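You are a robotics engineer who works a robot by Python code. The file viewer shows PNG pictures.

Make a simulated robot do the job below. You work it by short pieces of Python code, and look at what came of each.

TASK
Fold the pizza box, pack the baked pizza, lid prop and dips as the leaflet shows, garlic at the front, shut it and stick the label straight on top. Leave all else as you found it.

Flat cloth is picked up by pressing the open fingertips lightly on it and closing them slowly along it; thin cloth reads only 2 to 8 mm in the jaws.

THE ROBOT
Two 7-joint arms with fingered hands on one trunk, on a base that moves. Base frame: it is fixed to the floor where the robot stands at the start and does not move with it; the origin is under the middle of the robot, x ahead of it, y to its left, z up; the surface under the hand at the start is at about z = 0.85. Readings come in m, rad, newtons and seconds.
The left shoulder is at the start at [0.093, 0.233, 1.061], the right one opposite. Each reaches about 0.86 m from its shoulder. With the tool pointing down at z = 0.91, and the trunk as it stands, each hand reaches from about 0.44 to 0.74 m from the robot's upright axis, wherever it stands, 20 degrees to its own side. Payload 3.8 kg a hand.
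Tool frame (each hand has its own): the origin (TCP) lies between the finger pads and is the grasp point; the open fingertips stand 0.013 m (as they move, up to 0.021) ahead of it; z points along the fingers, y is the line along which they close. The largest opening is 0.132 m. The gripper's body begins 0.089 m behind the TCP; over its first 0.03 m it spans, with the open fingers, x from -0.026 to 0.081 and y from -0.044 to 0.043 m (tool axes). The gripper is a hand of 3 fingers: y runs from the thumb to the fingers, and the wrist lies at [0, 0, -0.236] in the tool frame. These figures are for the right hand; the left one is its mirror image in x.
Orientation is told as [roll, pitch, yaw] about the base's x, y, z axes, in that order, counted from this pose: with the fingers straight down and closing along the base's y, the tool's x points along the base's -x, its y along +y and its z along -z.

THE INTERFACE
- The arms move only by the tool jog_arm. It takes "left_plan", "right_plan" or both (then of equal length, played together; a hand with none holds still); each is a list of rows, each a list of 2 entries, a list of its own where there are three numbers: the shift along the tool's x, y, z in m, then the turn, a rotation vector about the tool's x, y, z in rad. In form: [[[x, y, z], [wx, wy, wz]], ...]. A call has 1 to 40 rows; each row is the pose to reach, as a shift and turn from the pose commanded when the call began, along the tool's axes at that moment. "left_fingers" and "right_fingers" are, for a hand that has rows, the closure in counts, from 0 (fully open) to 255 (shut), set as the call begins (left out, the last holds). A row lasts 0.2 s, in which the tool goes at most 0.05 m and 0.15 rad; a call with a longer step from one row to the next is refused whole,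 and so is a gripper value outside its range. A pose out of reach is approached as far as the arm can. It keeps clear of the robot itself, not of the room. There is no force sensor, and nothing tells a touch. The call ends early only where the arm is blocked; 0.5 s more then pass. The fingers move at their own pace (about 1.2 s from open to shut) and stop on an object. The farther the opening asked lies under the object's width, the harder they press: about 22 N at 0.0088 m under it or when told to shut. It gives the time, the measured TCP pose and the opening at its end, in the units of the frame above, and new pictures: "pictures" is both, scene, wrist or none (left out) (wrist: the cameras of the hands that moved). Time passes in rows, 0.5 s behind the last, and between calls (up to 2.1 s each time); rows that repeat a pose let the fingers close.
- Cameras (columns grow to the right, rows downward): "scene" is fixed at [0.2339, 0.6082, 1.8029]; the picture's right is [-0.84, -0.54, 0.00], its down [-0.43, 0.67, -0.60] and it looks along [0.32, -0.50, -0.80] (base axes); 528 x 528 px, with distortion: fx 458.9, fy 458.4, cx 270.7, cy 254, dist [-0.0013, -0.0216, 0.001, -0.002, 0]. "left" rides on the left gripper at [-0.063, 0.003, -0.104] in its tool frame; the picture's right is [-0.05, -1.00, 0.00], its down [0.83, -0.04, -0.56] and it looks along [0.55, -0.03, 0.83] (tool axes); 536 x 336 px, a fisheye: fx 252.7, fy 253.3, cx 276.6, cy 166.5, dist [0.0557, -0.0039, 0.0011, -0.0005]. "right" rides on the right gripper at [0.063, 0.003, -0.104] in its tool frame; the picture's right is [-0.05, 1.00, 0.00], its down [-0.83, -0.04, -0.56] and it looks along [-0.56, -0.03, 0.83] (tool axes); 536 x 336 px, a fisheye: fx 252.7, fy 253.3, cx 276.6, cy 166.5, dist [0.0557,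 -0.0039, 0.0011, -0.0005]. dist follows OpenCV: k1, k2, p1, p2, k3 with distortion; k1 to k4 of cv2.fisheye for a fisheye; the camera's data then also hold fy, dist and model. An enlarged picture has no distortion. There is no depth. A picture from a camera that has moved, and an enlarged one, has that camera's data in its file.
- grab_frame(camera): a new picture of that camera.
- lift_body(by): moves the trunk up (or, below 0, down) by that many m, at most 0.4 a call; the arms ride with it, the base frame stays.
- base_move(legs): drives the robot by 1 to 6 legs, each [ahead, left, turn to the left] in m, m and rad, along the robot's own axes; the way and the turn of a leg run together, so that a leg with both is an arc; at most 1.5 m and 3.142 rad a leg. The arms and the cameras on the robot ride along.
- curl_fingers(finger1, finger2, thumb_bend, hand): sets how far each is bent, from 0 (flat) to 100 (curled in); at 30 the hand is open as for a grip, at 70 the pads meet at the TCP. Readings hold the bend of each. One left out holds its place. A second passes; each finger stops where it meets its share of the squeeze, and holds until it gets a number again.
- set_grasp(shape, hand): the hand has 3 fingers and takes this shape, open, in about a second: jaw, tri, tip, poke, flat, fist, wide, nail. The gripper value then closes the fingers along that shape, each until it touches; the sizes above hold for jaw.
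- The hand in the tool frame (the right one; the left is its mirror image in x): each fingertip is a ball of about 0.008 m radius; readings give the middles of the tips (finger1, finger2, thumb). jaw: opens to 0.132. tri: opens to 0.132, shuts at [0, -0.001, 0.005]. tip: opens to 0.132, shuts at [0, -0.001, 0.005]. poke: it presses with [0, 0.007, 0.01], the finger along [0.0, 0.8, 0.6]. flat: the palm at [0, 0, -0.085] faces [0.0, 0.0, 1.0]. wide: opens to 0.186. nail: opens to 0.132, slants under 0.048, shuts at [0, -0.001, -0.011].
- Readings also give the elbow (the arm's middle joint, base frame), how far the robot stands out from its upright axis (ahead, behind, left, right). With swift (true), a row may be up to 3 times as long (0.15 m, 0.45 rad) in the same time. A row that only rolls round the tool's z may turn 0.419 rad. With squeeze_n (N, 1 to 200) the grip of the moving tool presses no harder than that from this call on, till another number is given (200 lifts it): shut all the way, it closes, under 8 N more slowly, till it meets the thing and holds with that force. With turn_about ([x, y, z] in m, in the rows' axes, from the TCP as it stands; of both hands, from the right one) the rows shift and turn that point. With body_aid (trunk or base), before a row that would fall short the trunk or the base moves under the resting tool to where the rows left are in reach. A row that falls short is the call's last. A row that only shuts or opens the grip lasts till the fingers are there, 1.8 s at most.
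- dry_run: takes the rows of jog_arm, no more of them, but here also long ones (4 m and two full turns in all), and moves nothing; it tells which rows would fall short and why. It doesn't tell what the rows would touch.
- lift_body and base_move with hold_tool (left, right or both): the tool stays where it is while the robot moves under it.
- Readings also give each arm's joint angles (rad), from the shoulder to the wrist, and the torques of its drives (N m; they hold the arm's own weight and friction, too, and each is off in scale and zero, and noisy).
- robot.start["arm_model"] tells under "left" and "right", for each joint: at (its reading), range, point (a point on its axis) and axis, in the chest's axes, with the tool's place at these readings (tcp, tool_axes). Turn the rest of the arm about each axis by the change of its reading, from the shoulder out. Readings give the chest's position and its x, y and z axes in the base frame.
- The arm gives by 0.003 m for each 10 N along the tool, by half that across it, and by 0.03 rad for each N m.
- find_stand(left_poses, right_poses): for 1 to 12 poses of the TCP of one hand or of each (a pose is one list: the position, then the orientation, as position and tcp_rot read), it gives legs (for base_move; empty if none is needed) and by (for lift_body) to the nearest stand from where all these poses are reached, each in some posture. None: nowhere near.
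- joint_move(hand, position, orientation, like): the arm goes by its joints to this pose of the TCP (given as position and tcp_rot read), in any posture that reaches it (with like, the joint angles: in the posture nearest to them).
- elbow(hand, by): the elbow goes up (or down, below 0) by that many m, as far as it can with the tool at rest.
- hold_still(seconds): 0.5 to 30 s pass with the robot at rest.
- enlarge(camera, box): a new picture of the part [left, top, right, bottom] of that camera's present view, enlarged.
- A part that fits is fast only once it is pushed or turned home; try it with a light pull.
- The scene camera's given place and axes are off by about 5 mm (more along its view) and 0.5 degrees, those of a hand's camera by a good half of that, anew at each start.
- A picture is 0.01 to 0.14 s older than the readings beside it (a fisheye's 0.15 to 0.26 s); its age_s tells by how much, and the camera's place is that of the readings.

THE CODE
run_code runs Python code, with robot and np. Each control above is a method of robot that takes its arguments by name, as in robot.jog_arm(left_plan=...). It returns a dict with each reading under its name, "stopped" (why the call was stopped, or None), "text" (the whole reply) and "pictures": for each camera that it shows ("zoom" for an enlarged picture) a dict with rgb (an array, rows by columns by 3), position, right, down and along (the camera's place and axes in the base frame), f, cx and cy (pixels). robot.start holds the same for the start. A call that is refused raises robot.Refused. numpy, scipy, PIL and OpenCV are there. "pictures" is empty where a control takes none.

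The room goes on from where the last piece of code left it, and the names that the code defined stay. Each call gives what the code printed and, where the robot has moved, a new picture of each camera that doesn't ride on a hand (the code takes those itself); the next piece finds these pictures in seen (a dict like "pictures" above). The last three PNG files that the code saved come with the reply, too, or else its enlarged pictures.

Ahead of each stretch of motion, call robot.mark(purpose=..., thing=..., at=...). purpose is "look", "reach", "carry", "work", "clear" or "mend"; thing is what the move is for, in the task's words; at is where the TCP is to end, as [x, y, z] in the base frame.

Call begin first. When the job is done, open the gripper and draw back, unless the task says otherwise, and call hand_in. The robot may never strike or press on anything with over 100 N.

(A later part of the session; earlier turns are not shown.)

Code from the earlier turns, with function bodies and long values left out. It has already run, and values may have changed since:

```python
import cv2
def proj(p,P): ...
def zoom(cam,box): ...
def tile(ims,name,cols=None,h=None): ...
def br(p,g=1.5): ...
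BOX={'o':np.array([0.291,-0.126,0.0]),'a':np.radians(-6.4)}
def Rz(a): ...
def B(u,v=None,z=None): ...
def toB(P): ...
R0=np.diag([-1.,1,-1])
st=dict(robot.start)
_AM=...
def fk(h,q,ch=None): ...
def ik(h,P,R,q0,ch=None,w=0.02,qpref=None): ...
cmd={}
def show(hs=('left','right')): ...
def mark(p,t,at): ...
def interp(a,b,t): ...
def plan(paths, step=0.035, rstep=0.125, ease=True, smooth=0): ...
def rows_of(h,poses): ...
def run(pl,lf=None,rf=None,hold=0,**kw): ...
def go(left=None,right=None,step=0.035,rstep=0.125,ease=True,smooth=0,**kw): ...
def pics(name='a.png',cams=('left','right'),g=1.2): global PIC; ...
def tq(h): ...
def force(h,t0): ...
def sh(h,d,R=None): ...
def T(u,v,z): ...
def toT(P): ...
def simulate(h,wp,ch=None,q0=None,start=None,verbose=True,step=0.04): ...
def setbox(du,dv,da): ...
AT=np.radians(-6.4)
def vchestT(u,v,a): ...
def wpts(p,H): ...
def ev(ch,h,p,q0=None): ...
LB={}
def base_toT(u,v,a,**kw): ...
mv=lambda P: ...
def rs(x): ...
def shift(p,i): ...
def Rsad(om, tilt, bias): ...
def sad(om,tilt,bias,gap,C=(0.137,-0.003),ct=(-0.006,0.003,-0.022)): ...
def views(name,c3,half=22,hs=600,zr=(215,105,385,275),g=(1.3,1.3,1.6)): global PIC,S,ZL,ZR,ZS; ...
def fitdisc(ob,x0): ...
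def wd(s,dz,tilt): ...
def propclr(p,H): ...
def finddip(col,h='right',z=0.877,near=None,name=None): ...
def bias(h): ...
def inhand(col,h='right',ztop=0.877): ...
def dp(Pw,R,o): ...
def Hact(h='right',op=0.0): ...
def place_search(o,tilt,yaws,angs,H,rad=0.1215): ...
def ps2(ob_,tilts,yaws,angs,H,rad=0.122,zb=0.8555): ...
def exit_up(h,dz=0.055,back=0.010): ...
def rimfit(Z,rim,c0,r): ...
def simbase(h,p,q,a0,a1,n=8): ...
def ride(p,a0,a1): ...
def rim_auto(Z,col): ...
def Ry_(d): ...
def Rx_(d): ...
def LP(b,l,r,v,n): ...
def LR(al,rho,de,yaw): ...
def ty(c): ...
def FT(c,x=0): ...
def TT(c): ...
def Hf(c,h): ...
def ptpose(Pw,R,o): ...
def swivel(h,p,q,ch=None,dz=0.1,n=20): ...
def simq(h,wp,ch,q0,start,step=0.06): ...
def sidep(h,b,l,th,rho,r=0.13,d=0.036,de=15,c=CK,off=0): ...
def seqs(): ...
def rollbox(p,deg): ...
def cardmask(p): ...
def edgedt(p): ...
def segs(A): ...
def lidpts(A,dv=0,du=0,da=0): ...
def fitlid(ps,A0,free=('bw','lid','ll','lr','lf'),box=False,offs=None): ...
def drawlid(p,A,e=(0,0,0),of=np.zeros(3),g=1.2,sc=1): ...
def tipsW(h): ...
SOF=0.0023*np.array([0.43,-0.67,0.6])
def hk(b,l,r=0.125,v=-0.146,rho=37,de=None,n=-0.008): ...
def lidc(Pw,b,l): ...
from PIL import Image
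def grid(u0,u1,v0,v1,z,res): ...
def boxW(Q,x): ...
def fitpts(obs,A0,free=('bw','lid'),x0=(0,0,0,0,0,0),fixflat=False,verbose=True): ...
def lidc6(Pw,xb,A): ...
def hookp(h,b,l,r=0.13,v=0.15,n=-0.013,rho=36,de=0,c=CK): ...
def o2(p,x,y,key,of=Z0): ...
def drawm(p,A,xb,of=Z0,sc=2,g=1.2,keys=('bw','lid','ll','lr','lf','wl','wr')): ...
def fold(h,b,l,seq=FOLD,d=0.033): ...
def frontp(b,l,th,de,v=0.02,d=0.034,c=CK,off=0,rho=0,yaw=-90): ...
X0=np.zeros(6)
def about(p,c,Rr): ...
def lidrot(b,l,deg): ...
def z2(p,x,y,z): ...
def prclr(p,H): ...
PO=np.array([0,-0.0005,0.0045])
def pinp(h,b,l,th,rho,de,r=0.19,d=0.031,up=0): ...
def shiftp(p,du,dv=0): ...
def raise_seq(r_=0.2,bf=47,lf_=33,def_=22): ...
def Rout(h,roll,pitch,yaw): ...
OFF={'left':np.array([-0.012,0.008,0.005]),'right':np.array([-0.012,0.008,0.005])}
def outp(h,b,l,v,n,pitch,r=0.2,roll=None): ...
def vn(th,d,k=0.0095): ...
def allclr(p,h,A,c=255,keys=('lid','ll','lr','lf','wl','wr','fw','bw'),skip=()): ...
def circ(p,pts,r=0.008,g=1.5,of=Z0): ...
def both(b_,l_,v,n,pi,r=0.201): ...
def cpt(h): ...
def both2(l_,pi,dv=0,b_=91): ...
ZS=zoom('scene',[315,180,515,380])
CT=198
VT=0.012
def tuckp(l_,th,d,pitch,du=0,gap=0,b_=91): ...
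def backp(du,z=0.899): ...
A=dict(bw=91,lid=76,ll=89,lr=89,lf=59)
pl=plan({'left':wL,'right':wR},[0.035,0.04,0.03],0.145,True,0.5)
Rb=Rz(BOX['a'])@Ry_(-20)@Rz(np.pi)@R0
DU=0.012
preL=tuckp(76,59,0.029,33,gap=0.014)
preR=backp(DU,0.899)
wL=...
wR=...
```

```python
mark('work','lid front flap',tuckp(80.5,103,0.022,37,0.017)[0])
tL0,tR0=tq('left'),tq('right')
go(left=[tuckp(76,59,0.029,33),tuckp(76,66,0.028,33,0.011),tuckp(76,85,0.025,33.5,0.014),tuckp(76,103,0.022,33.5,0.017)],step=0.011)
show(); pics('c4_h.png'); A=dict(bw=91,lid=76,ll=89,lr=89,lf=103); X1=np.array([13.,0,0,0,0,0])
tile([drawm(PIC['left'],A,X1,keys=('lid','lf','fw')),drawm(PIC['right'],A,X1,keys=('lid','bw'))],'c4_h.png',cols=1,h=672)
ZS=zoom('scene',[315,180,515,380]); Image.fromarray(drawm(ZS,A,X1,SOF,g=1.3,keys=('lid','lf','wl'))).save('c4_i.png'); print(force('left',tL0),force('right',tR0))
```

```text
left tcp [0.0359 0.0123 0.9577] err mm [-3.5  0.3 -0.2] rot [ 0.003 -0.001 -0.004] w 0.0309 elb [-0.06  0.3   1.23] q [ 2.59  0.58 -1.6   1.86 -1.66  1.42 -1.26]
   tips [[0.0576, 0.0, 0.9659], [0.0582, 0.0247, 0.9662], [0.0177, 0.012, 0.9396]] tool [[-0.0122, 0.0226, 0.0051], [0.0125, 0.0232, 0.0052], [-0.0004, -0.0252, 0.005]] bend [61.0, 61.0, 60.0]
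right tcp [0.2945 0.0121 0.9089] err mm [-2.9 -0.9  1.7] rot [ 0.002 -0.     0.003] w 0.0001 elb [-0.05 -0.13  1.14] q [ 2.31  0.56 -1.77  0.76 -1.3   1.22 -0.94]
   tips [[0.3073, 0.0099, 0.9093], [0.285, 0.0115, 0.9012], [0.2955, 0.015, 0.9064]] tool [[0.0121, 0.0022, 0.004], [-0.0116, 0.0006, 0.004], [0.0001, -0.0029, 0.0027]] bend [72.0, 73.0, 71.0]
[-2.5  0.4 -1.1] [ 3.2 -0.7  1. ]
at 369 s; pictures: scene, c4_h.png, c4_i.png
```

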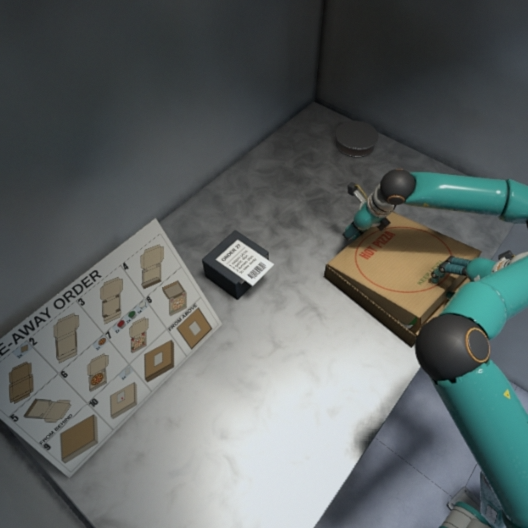

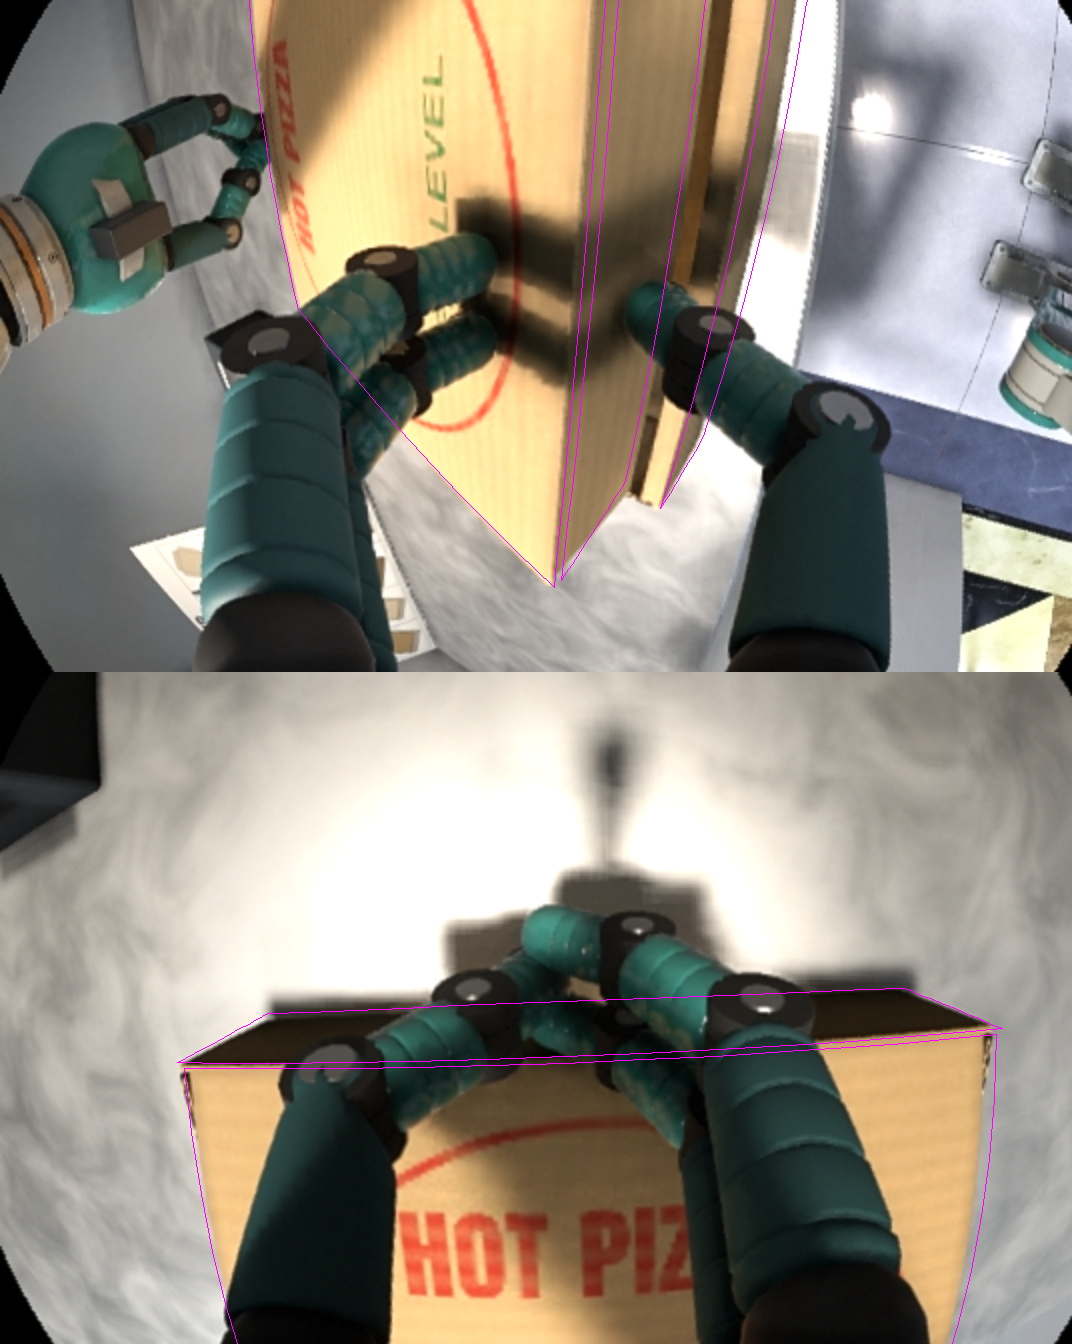

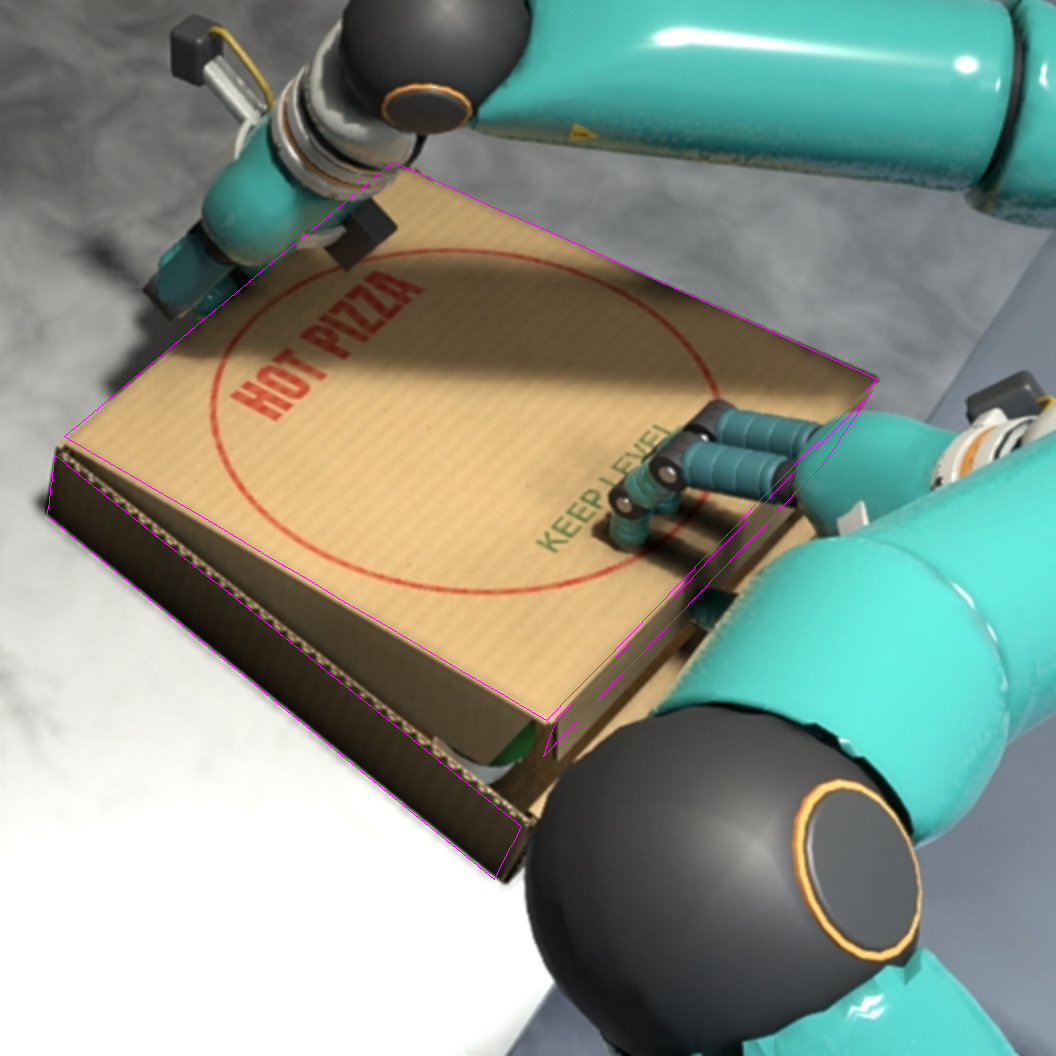

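```python
go(left=[tuckp(77.5,103,0.022,35,0.019),tuckp(81,103,0.022,38,0.019)],step=0.009)
show(['left']); pics('c4_j.png',('left',)); 
ZS=zoom('scene',[370,270,470,370]); Zl=zoom('left',[240,130,400,290]); tile([br(ZS,1.6),br(Zl,1.2)],'c4_k.png',h=536); print(force('left',tL0),force('right',tR0))
```

```text
left tcp [0.0367 0.0125 0.9363] err mm [-1.3  0.5 -0.4] rot [ 0.     0.    -0.002] w 0.031 elb [-0.07  0.29  1.22] q [ 2.58  0.55 -1.65  1.92 -1.78  1.42 -1.14]
   tips [[0.0576, 0.0003, 0.9462], [0.0582, 0.025, 0.9465], [0.0203, 0.0124, 0.9178]] tool [[-0.0122, 0.0226, 0.0051], [0.0125, 0.0232, 0.0052], [-0.0001, -0.0243, 0.0045]] bend [61.0, 61.0, 61.0]
[-3.4  0.2 -0.4] [ 3.8 -0.3  0.8]
at 370 s; pictures: scene, c4_j.png, c4_k.png
```

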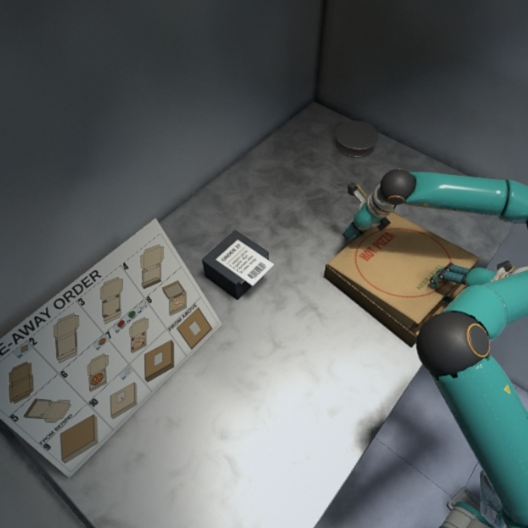

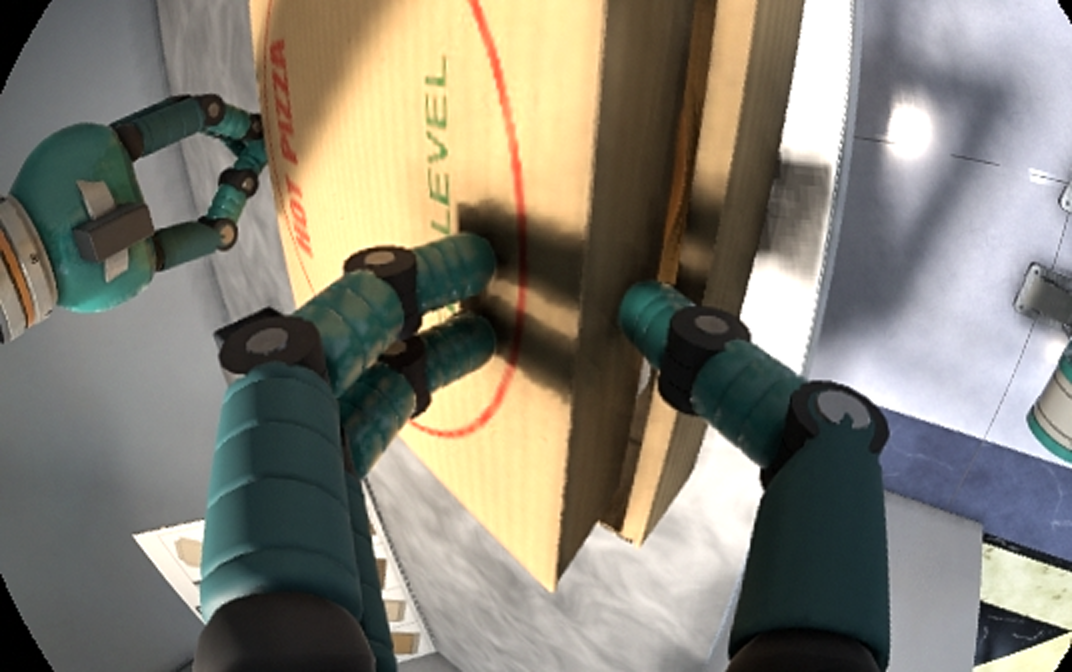

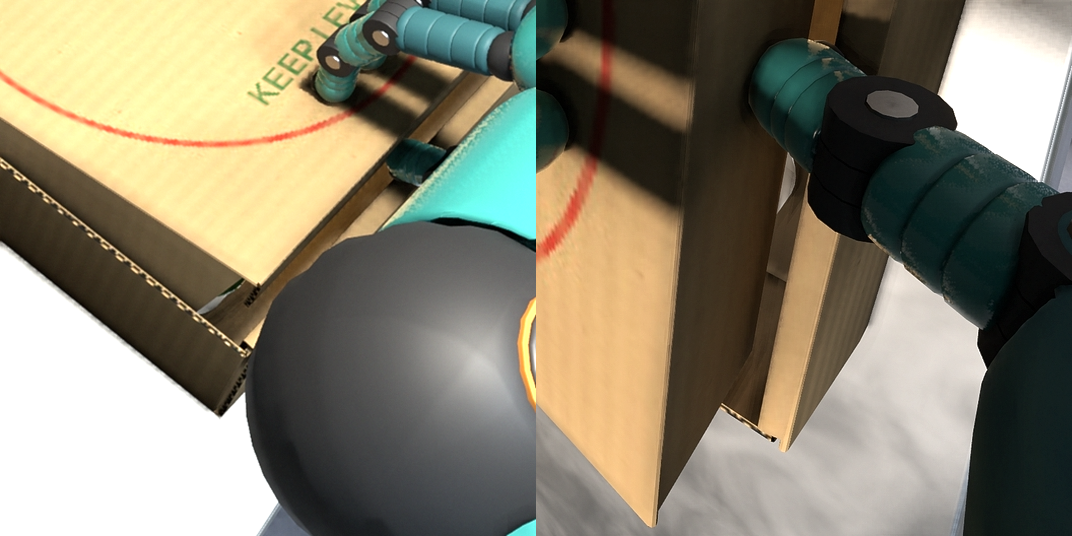

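```python
setbox(0.013,0,0)
def pressp(u,z,pitch,c,v=VT): return ptpose(B(u,v,z),Rz(BOX['a'])@Ry_(-pitch)@Rz(-np.pi/2)@R0,FT(c))
f0=toB(cmd['left'][0]+cmd['left'][1]@FT(CT)); print(f0.round(4))
mark('work','lid',pressp(0.044,0.9135,13,130)[0])
go(left=[pressp(f0[0]-0.001,f0[2]-0.002,26,CT),pressp(f0[0]-0.002,f0[2]-0.006,14,CT)],step=0.012,rstep=0.11,ease=False)
go(left=[pressp(0.052,0.934,13,130),pressp(0.05,0.922,13,130),pressp(0.05,0.9135,13,130)],step=[0.012,0.01,0.005],lf=130,ease=False)
show(); pics('c4_l.png'); print(force('left',tL0),force('right',tR0))
ZS=zoom('scene',[315,180,515,380]); Image.fromarray(cv2.resize(br(ZS,1.3),None,fx=2,fy=2)).save('c4_m.png')
```

```text
box T [-0.1137  0.0533  0.    ] angle rel table -0.124
[0.0459 0.012  0.9467]
left tcp [0.01   0.0127 0.9102] err mm [0.2 0.7 0.9] rot [-0.    -0.009  0.001] w 0.0664 elb [-0.06  0.31  1.18] q [ 2.44  0.58 -1.55  1.69 -1.42  1.4  -1.48]
   tips [[0.0516, 0.0007, 0.9148], [0.0524, 0.0249, 0.9159], [-0.0293, 0.0124, 0.8963]] tool [[-0.012, 0.0415, 0.0052], [0.0122, 0.0426, 0.0044], [-0.0003, -0.0414, 0.0043]] bend [50.0, 49.0, 51.0]
right tcp [0.2817 0.0121 0.9089] err mm [-2.7 -0.9  1.7] rot [ 0.002 -0.     0.003] w 0.0001 elb [-0.06 -0.13  1.14] q [ 2.31  0.56 -1.77  0.76 -1.3   1.22 -0.94]
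   tips [[0.2945, 0.01, 0.9093], [0.2722, 0.0115, 0.9012], [0.2827, 0.015, 0.9064]] tool [[0.0121, 0.0022, 0.004], [-0.0116, 0.0006, 0.004], [0.0001, -0.0029, 0.0027]] bend [72.0, 73.0, 71.0]
[ 4.3  0.2 -1.4] [ 2.  -0.2  0.8]
at 372 s; pictures: scene, c4_l.png, c4_m.png
```

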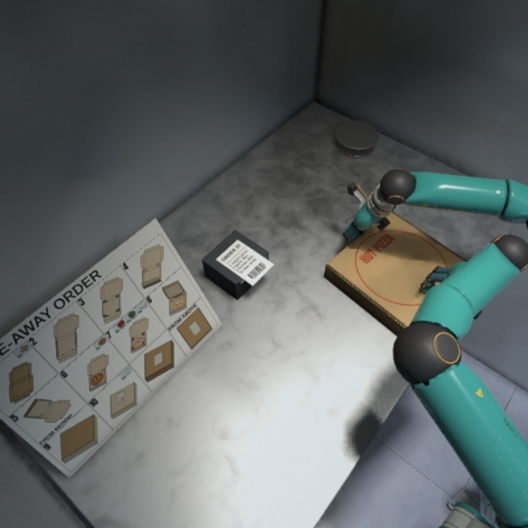

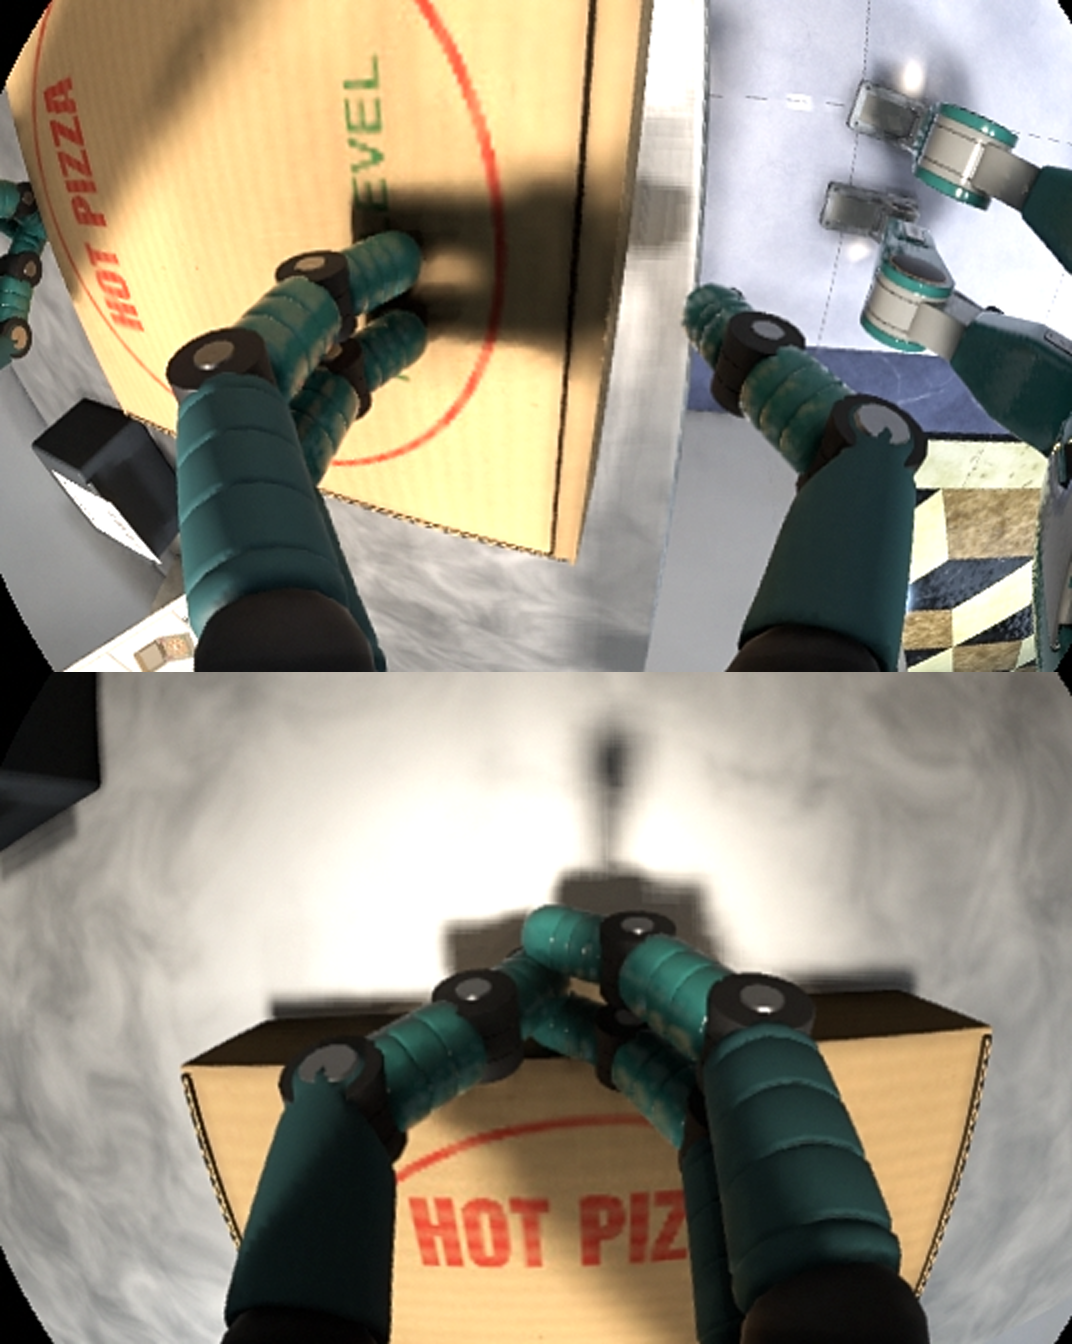

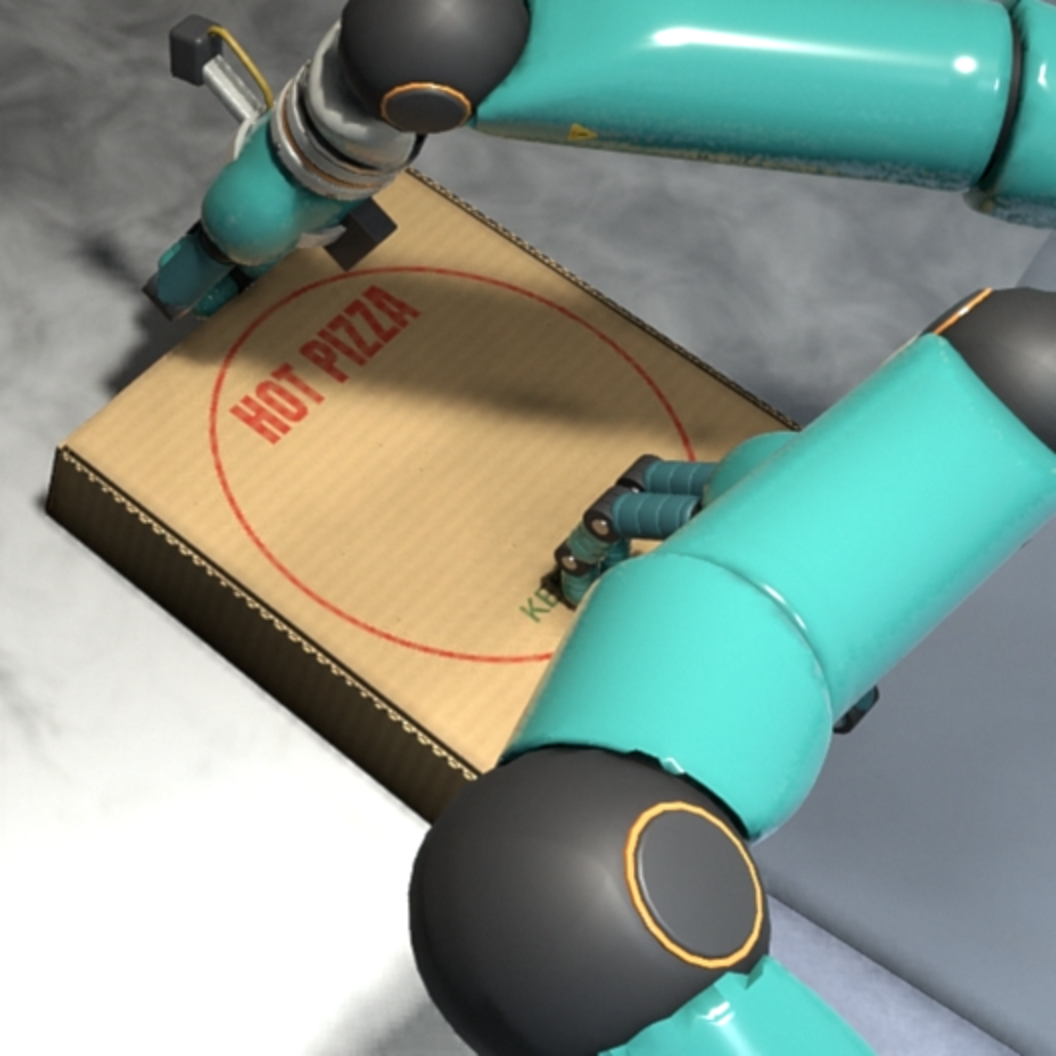

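```python
print(toT(LB).round(4) if np.ndim(LB)==2 else LB)
def Rlab(psi,gam=0,a=AT): return Rz(a)@Ry_(gam)@Rz(np.radians(psi))@Ry_(-90)@Rz(-np.pi/2)@R0
qL=np.array(st['left_joint angles'])
for psi in (0,-20,-35):
    gpk=ptpose(T(0.257,0.276,0.929),Rlab(psi),PO); pre=(gpk[0]-gpk[1][:,2]*0.05,gpk[1])
    pl_=ptpose(B(0.097,0,0.943),Rlab(psi,20,BOX['a']),PO)
    wp=[(cmd['left'][0]+[0,0,0.06],cmd['left'][1]),(T(0.06,0.24,1.0),interp(cmd['left'],pre,0.6)[1]),pre,gpk,(gpk[0]+[-0.03,0,0.04],gpk[1]),(pl_[0]+[0,0,0.04],pl_[1]),pl_]
    print(psi); simulate('left',wp,verbose=psi==-20)
```

```text
{'fl': array([0.68352737, 0.1454098 , 0.92932017]), 'fr': array([0.67425   , 0.07073048, 0.93060988]), 'nr': array([0.56061704, 0.08326971, 0.92986007]), 'nl': array([0.56997489, 0.15785892, 0.92841837])}
0
left min vT 0.069 err 0.0034 margin 0.0 elb zmin 1.15
-20
   0 [ 2.52  0.6  -1.49  1.62 -1.33  1.49 -1.55] elbT [-0.14  0.37  1.21] wrT [-0.16  0.07  1.2 ] e 0.0 0.0
   1 [ 2.39  1.28 -1.68  2.23 -2.35  1.19 -1.47] elbT [-0.17  0.59  1.18] wrT [-0.14  0.3   1.12] e 0.0 0.0
   2 [ 0.96  0.42  0.04  1.77 -2.86  0.63 -3.  ] elbT [-0.25  0.5   0.78] wrT [-0.01  0.39  0.93] e 0.003 0.043
   3 [ 1.09  0.43  0.    1.55 -2.86  0.53 -3.  ] elbT [-0.21  0.48  0.81] wrT [0.03 0.37 0.93] e 0.002 0.04
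   4 [ 1.08  0.42  0.04  1.72 -2.86  0.7  -3.  ] elbT [-0.22  0.48  0.8 ] wrT [0.01 0.37 0.97] e 0.003 0.053
   5 [ 2.91  0.48 -2.23  2.13 -2.57  1.1  -0.52] elbT [-0.22  0.34  1.29] wrT [-0.22  0.15  1.06] e 0.0 0.0
   6 [ 2.82  0.42 -2.25  2.12 -2.64  1.17 -0.46] elbT [-0.2   0.32  1.27] wrT [-0.22  0.15  1.02] e 0.0 0.0
left min vT 0.071 err 0.0139 margin 0.0 elb zmin 0.78
-35
left min vT 0.071 err 0.0051 margin 0.0 elb zmin 0.89
at 372 s; pictures: none, as the robot has not moved
```

```python
import inspect
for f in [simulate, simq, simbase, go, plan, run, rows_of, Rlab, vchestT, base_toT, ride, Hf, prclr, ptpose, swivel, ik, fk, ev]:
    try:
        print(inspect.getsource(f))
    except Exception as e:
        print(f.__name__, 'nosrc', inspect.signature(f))
show()
pics('c4_n0',['scene','left','right'])
```

```text
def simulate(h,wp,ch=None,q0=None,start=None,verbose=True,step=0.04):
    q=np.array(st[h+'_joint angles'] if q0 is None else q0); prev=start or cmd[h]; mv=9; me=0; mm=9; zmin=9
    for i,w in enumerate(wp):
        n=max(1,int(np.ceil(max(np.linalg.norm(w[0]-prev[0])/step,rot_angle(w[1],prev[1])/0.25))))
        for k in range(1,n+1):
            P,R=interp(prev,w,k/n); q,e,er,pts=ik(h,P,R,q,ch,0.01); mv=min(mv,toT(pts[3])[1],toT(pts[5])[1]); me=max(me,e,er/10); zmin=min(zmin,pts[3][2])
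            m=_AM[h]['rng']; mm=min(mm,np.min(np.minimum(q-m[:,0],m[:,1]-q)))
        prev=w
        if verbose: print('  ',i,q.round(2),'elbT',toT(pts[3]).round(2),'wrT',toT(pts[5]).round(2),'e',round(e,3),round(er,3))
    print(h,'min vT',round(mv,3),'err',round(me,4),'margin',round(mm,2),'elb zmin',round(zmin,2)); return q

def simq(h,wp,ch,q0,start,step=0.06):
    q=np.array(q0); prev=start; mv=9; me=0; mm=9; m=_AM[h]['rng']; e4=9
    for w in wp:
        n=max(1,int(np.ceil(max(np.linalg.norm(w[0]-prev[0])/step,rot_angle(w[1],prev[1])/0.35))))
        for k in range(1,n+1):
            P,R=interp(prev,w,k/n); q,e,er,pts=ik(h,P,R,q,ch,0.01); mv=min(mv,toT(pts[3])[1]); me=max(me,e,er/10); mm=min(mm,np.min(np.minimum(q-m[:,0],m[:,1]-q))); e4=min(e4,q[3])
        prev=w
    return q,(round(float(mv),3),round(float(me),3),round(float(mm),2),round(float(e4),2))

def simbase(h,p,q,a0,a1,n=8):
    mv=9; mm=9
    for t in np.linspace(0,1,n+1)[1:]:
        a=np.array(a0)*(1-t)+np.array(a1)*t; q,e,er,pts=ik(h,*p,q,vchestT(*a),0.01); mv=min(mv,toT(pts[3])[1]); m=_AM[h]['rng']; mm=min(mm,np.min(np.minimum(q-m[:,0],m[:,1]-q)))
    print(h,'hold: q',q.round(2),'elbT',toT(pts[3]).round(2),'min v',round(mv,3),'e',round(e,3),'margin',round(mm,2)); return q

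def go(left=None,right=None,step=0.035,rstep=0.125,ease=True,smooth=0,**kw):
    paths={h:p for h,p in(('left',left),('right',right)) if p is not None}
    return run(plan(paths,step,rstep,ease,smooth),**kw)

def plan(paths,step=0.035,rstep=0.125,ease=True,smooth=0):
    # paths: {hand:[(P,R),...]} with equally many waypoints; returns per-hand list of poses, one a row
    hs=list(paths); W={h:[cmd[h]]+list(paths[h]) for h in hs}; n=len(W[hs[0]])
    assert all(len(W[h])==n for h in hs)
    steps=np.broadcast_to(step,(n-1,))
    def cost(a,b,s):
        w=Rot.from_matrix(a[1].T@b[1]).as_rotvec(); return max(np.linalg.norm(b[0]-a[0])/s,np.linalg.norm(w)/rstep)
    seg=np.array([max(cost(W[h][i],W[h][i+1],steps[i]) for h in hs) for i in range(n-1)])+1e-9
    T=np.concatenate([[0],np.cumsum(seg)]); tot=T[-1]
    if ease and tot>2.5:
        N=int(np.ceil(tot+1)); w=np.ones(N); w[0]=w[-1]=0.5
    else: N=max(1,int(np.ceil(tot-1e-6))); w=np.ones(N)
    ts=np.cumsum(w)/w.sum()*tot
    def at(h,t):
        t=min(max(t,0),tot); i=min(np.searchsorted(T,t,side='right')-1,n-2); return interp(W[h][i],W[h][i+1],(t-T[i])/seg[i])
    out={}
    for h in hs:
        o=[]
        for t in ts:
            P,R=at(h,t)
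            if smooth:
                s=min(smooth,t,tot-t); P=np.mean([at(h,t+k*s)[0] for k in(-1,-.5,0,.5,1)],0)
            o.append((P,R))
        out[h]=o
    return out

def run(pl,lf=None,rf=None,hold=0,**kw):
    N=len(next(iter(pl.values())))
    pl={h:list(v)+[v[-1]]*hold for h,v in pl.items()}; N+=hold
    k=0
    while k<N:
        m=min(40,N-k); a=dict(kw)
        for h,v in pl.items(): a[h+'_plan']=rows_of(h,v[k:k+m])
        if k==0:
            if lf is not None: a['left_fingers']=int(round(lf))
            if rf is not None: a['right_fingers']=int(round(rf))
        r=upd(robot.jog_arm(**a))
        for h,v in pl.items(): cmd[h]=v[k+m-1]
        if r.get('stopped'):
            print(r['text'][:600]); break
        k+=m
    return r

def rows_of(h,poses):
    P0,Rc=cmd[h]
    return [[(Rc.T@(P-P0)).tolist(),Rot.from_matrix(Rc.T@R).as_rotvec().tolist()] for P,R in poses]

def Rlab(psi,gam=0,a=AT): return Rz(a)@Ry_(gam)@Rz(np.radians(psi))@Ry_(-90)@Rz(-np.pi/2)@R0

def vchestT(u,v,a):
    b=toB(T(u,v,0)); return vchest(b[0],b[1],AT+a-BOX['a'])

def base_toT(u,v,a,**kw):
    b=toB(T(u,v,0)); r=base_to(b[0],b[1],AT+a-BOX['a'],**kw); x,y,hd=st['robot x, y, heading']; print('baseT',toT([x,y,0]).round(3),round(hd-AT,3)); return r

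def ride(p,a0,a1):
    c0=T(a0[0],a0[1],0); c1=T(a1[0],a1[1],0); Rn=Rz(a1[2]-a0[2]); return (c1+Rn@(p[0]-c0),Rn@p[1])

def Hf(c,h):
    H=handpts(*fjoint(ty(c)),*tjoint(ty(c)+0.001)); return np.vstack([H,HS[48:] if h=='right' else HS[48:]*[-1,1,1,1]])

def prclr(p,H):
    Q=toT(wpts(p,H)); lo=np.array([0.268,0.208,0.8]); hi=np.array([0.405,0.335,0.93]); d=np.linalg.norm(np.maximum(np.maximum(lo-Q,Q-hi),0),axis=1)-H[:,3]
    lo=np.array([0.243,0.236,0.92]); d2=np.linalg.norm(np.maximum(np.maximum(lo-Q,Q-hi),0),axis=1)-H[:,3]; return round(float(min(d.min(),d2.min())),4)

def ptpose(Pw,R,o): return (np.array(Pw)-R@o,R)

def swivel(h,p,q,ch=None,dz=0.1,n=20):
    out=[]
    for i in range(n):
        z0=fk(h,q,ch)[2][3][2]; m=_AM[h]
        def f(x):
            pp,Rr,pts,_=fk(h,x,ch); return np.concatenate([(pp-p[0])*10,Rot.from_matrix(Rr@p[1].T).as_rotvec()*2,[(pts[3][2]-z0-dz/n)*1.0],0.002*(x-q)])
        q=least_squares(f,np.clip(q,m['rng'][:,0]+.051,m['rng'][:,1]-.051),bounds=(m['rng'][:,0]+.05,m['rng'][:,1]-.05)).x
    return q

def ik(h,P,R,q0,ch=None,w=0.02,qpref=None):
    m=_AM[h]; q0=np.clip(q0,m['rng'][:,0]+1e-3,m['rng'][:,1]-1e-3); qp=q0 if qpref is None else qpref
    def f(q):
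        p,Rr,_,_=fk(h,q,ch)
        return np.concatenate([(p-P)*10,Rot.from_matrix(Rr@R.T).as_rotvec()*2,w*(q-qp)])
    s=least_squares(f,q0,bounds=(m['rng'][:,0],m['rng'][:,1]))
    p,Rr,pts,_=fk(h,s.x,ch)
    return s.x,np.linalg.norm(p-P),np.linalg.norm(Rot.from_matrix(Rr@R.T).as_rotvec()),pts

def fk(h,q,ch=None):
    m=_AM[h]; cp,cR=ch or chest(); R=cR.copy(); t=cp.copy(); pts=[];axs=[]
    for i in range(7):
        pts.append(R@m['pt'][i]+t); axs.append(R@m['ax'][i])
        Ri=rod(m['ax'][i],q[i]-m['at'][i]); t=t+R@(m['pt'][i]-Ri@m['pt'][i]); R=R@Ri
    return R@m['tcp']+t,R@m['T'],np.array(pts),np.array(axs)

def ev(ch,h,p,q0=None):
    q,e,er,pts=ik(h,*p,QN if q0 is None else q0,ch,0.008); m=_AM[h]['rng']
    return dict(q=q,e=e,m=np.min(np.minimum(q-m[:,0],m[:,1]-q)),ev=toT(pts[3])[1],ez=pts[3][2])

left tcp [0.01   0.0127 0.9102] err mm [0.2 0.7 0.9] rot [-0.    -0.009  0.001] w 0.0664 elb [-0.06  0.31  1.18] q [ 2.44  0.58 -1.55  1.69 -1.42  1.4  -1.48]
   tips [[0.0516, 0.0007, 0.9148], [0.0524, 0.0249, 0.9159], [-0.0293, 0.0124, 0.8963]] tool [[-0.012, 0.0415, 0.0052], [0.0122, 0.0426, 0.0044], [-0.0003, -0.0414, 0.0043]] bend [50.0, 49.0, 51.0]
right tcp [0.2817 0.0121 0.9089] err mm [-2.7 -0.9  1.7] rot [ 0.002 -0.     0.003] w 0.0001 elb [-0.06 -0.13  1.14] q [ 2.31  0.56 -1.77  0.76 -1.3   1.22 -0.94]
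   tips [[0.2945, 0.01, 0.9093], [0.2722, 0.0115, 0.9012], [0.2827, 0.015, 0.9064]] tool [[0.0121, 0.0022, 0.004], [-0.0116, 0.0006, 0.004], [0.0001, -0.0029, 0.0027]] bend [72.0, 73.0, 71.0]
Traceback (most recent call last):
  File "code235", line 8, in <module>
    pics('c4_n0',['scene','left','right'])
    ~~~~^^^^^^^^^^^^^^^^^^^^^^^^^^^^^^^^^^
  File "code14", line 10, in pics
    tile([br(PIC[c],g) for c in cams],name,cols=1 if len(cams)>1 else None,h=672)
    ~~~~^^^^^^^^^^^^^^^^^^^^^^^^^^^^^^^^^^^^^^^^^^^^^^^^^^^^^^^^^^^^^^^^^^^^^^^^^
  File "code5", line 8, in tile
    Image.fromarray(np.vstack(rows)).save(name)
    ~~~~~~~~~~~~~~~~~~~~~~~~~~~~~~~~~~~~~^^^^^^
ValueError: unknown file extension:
at 372 s; pictures: none, as the robot has not moved
```

```python
pics('c4_n0.png',['scene','left','right'])
print(_AM['left']['rng'].round(2)); print(_AM['right']['rng'].round(2))
print({k:v for k,v in st.items() if k not in('pictures','text')})
```

```text
[[-1.15  2.97]
 [-0.4   2.57]
 [-2.57  2.57]
 [ 0.03  2.51]
 [-2.86  2.86]
 [-2.01  2.01]
 [-3.    3.  ]]
[[-1.15  2.97]
 [-0.4   2.57]
 [-2.57  2.57]
 [ 0.03  2.51]
 [-2.86  2.86]
 [-2.01  2.01]
 [-3.    3.  ]]
{'stopped': None, 'time': 372.3, 'left_position': [0.1966, -0.0503, 0.9102], 'left_tcp_rot': [0.236, 0.002, -1.805], 'left_gripper_width': 0.0664, 'left_shape': 'jaw', 'left_bend': [50.0, 49.0, 51.0], 'left_fingertips': [[-0.012, 0.0415, 0.0052], [0.0122, 0.0426, 0.0044], [-0.0003, -0.0414, 0.0043]], 'left_joint angles': [2.445, 0.578, -1.553, 1.691, -1.424, 1.4, -1.478], 'left_joint torques': [14.01, 4.97, 5.74, -1.28, 0.45, 0.03, 0.18], 'left_elbow': [0.2002, 0.2525, 1.1848], 'right_position': [0.4607, -0.1142, 0.9089], 'right_tcp_rot': [-0.002, 0.349, 2.909], 'right_gripper_width': 0.0001, 'right_shape':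 'tip', 'right_bend': [72.0, 73.0, 71.0], 'right_fingertips': [[0.0121, 0.0022, 0.004], [-0.0116, 0.0006, 0.004], [0.0001, -0.0029, 0.0027]], 'right_joint angles': [2.311, 0.559, -1.766, 0.756, -1.299, 1.218, -0.942], 'right_joint torques': [15.48, 6.81, 5.31, -1.47, -0.04, 0.0, 0.01], 'right_elbow': [0.093, -0.1749, 1.137], 'trunk travel left (down, up)': [-0.352, 0.13], 'robot x, y, heading': [-0.2363, 0.1528, -0.28], 'stands out': [0.785, 0.28, 0.301, 0.304], 'chest position': [-0.1925, 0.139, 1.0501], 'chest axes': [[0.8408, -0.2404, -0.485], [0.2749, 0.9615, 0.0], [0.4664, -0.1333, 0.8745]], 'arm_model': {'left': {'at': [2.32286, 0.60964, -1.09659, 1.80642, -1.21789, 1.76749, 0.20979], 'range': [[-1.15192, 2.96706], [-0.40143, 2.56563], [-2.56563, 2.56563], [0.03491, 2.51327], [-2.86234, 2.86234], [-2.00713, 2.00713], [-3.00197, 3.00197]], 'point': [[0.02, 0.1739, 0.0], [0.0349, 0.2328, 0.0328], [0.1022, 0.2423, 0.1016], [0.2558, 0.2362, 0.2695], [0.249, 0.141, 0.2985], [0.1937, -0.0531, 0.3131], [0.2205, -0.0531, 0.265]], 'axis': [[0.0, -0.9553, -0.2955], [-0.6831, -0.2158, 0.6977], [-0.6956, -0.0989, -0.7116], [0.7094, -0.2515, -0.6584], [0.2731, 0.9593, -0.0722], [0.8549, -0.2076, 0.4754], [-0.486, 0.0003, 0.874]], 'slides': [False, False, False, False, False, False, False], 'tcp': [0.3086, -0.0532, 0.1065], 'tool_axes': [[-0.874, -0.0007, -0.486], [-0.0005, 1.0, -0.0006], [0.486, -0.0003, -0.874]]}, 'right': {'at': [1.02974, 2.56005, -0.17139, 1.8511, -0.60423, 1.72718, 1.87763], 'range': [[-1.15192, 2.96706], [-0.40143, 2.56563], [-2.56563, 2.56563], [0.03491, 2.51327], [-2.86234, 2.86234], [-2.00713, 2.00713], [-3.00197, 3.00197]], 'point': [[0.02, -0.1739, 0.0], [0.0375, -0.24, 0.0094], [-0.0152, -0.3019, 0.0618], [-0.1199, -0.4428, 0.2068], [-0.0592, -0.4315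, 0.2851], [0.092, -0.3712, 0.4053], [0.1187, -0.3712, 0.3573]], 'axis': [[0.0, -0.9553, 0.2955], [-0.515, -0.2533, -0.8189], [-0.5451, -0.6405, 0.541], [-0.564, 0.7575, 0.3286], [0.7469, 0.2983, 0.5943], [-0.264, 0.9533, -0.1466], [0.4866, 0.0004, -0.8736]], 'slides': [False, False, False, False, False, False, False], 'tcp': [0.207, -0.3711, 0.1989], 'tool_axes': [[-0.8736, 0.0, -0.4866], [-0.0002, 1.0, 0.0004], [0.4866, 0.0004, -0.8736]]}}, "left joints allow a turn about the tool's z of": [1.396, -4.712], "right joints allow a turn about the tool's z of": [4.014, -2.094]}
at 372 s; pictures: none, as the robot has not moved
```

View /tmp/c4_n0.png

```text
The path /tmp/c4_n0.png does not exist. Please provide a valid path.
```

```python
import os; print(os.getcwd())
p=robot.grab_frame(camera='scene')['pictures']['scene']
c=proj(p,np.array([T(0.30,0.274,0.929)]))[0]; print(c)
z=zoom('scene',[c[0]-50,c[1]-50,c[0]+50,c[1]+50])
Image.fromarray(z['rgb']).save('c4_n1.png')
Image.fromarray(p['rgb']).resize((1056,1056)).save('c4_n2.png')
print({k:toT(v).round(4) for k,v in LB.items()})
```

```text
/workdir/runs/start0
[247.061936   263.44976993]
{'fl': array([0.3598, 0.3135, 0.9293]), 'fr': array([0.3589, 0.2382, 0.9306]), 'nr': array([0.2446, 0.238 , 0.9299]), 'nl': array([0.2456, 0.3132, 0.9284])}
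at 372 s; pictures: c4_n1.png, c4_n2.png
```

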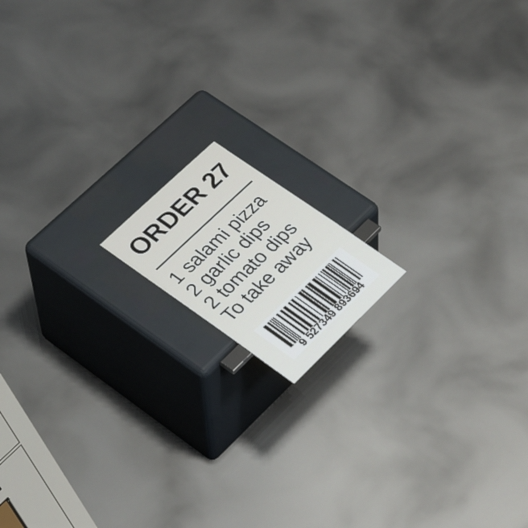

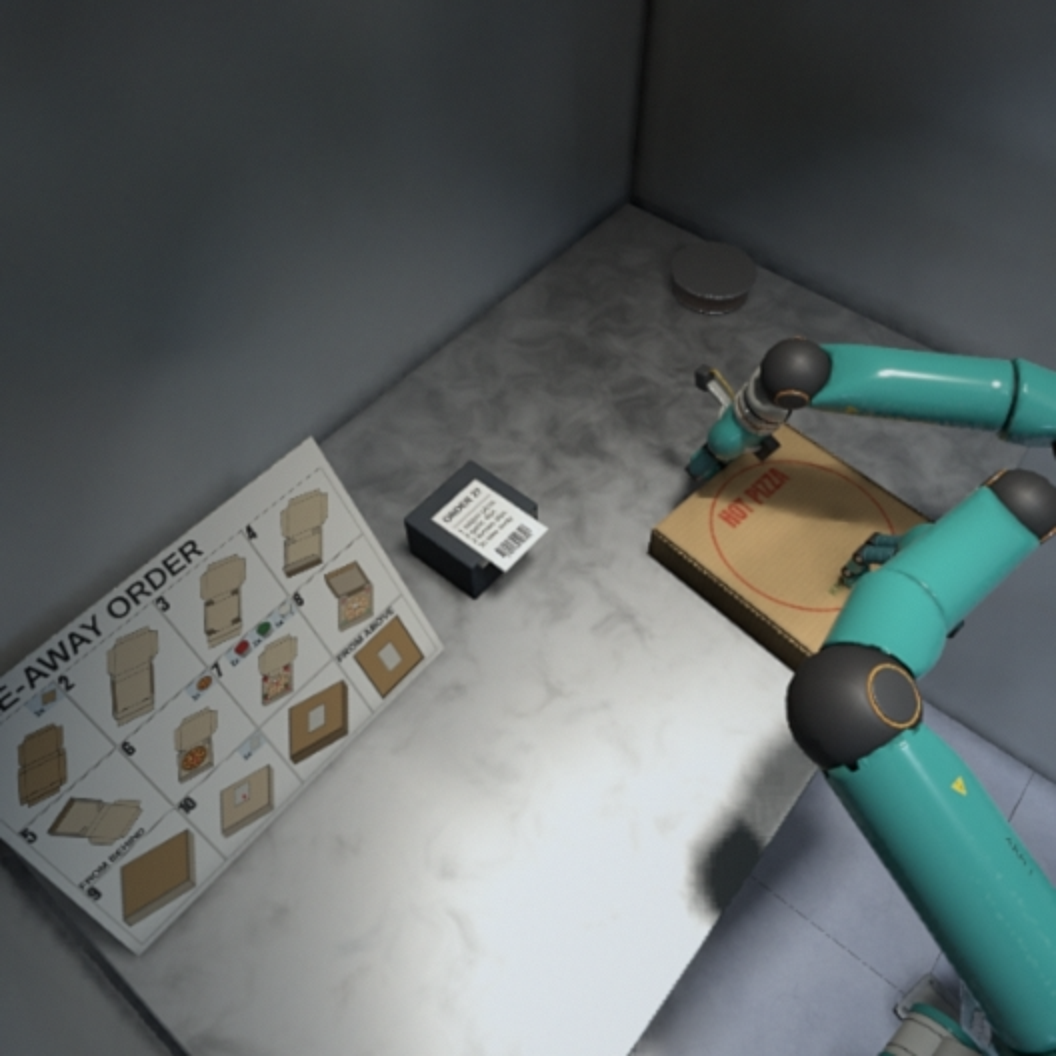

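```python
z1=zoom('scene',[135,295,225,385]); z2_=zoom('scene',[55,355,175,475])
Image.fromarray(np.hstack([z1['rgb'],z2_['rgb']])).resize((1584,792),Image.LANCZOS).save('c4_n3.png')
Image.open('c4_n0.png').save('c4_n4.png')
```

```text
at 372 s; pictures: c4_n3.png
```

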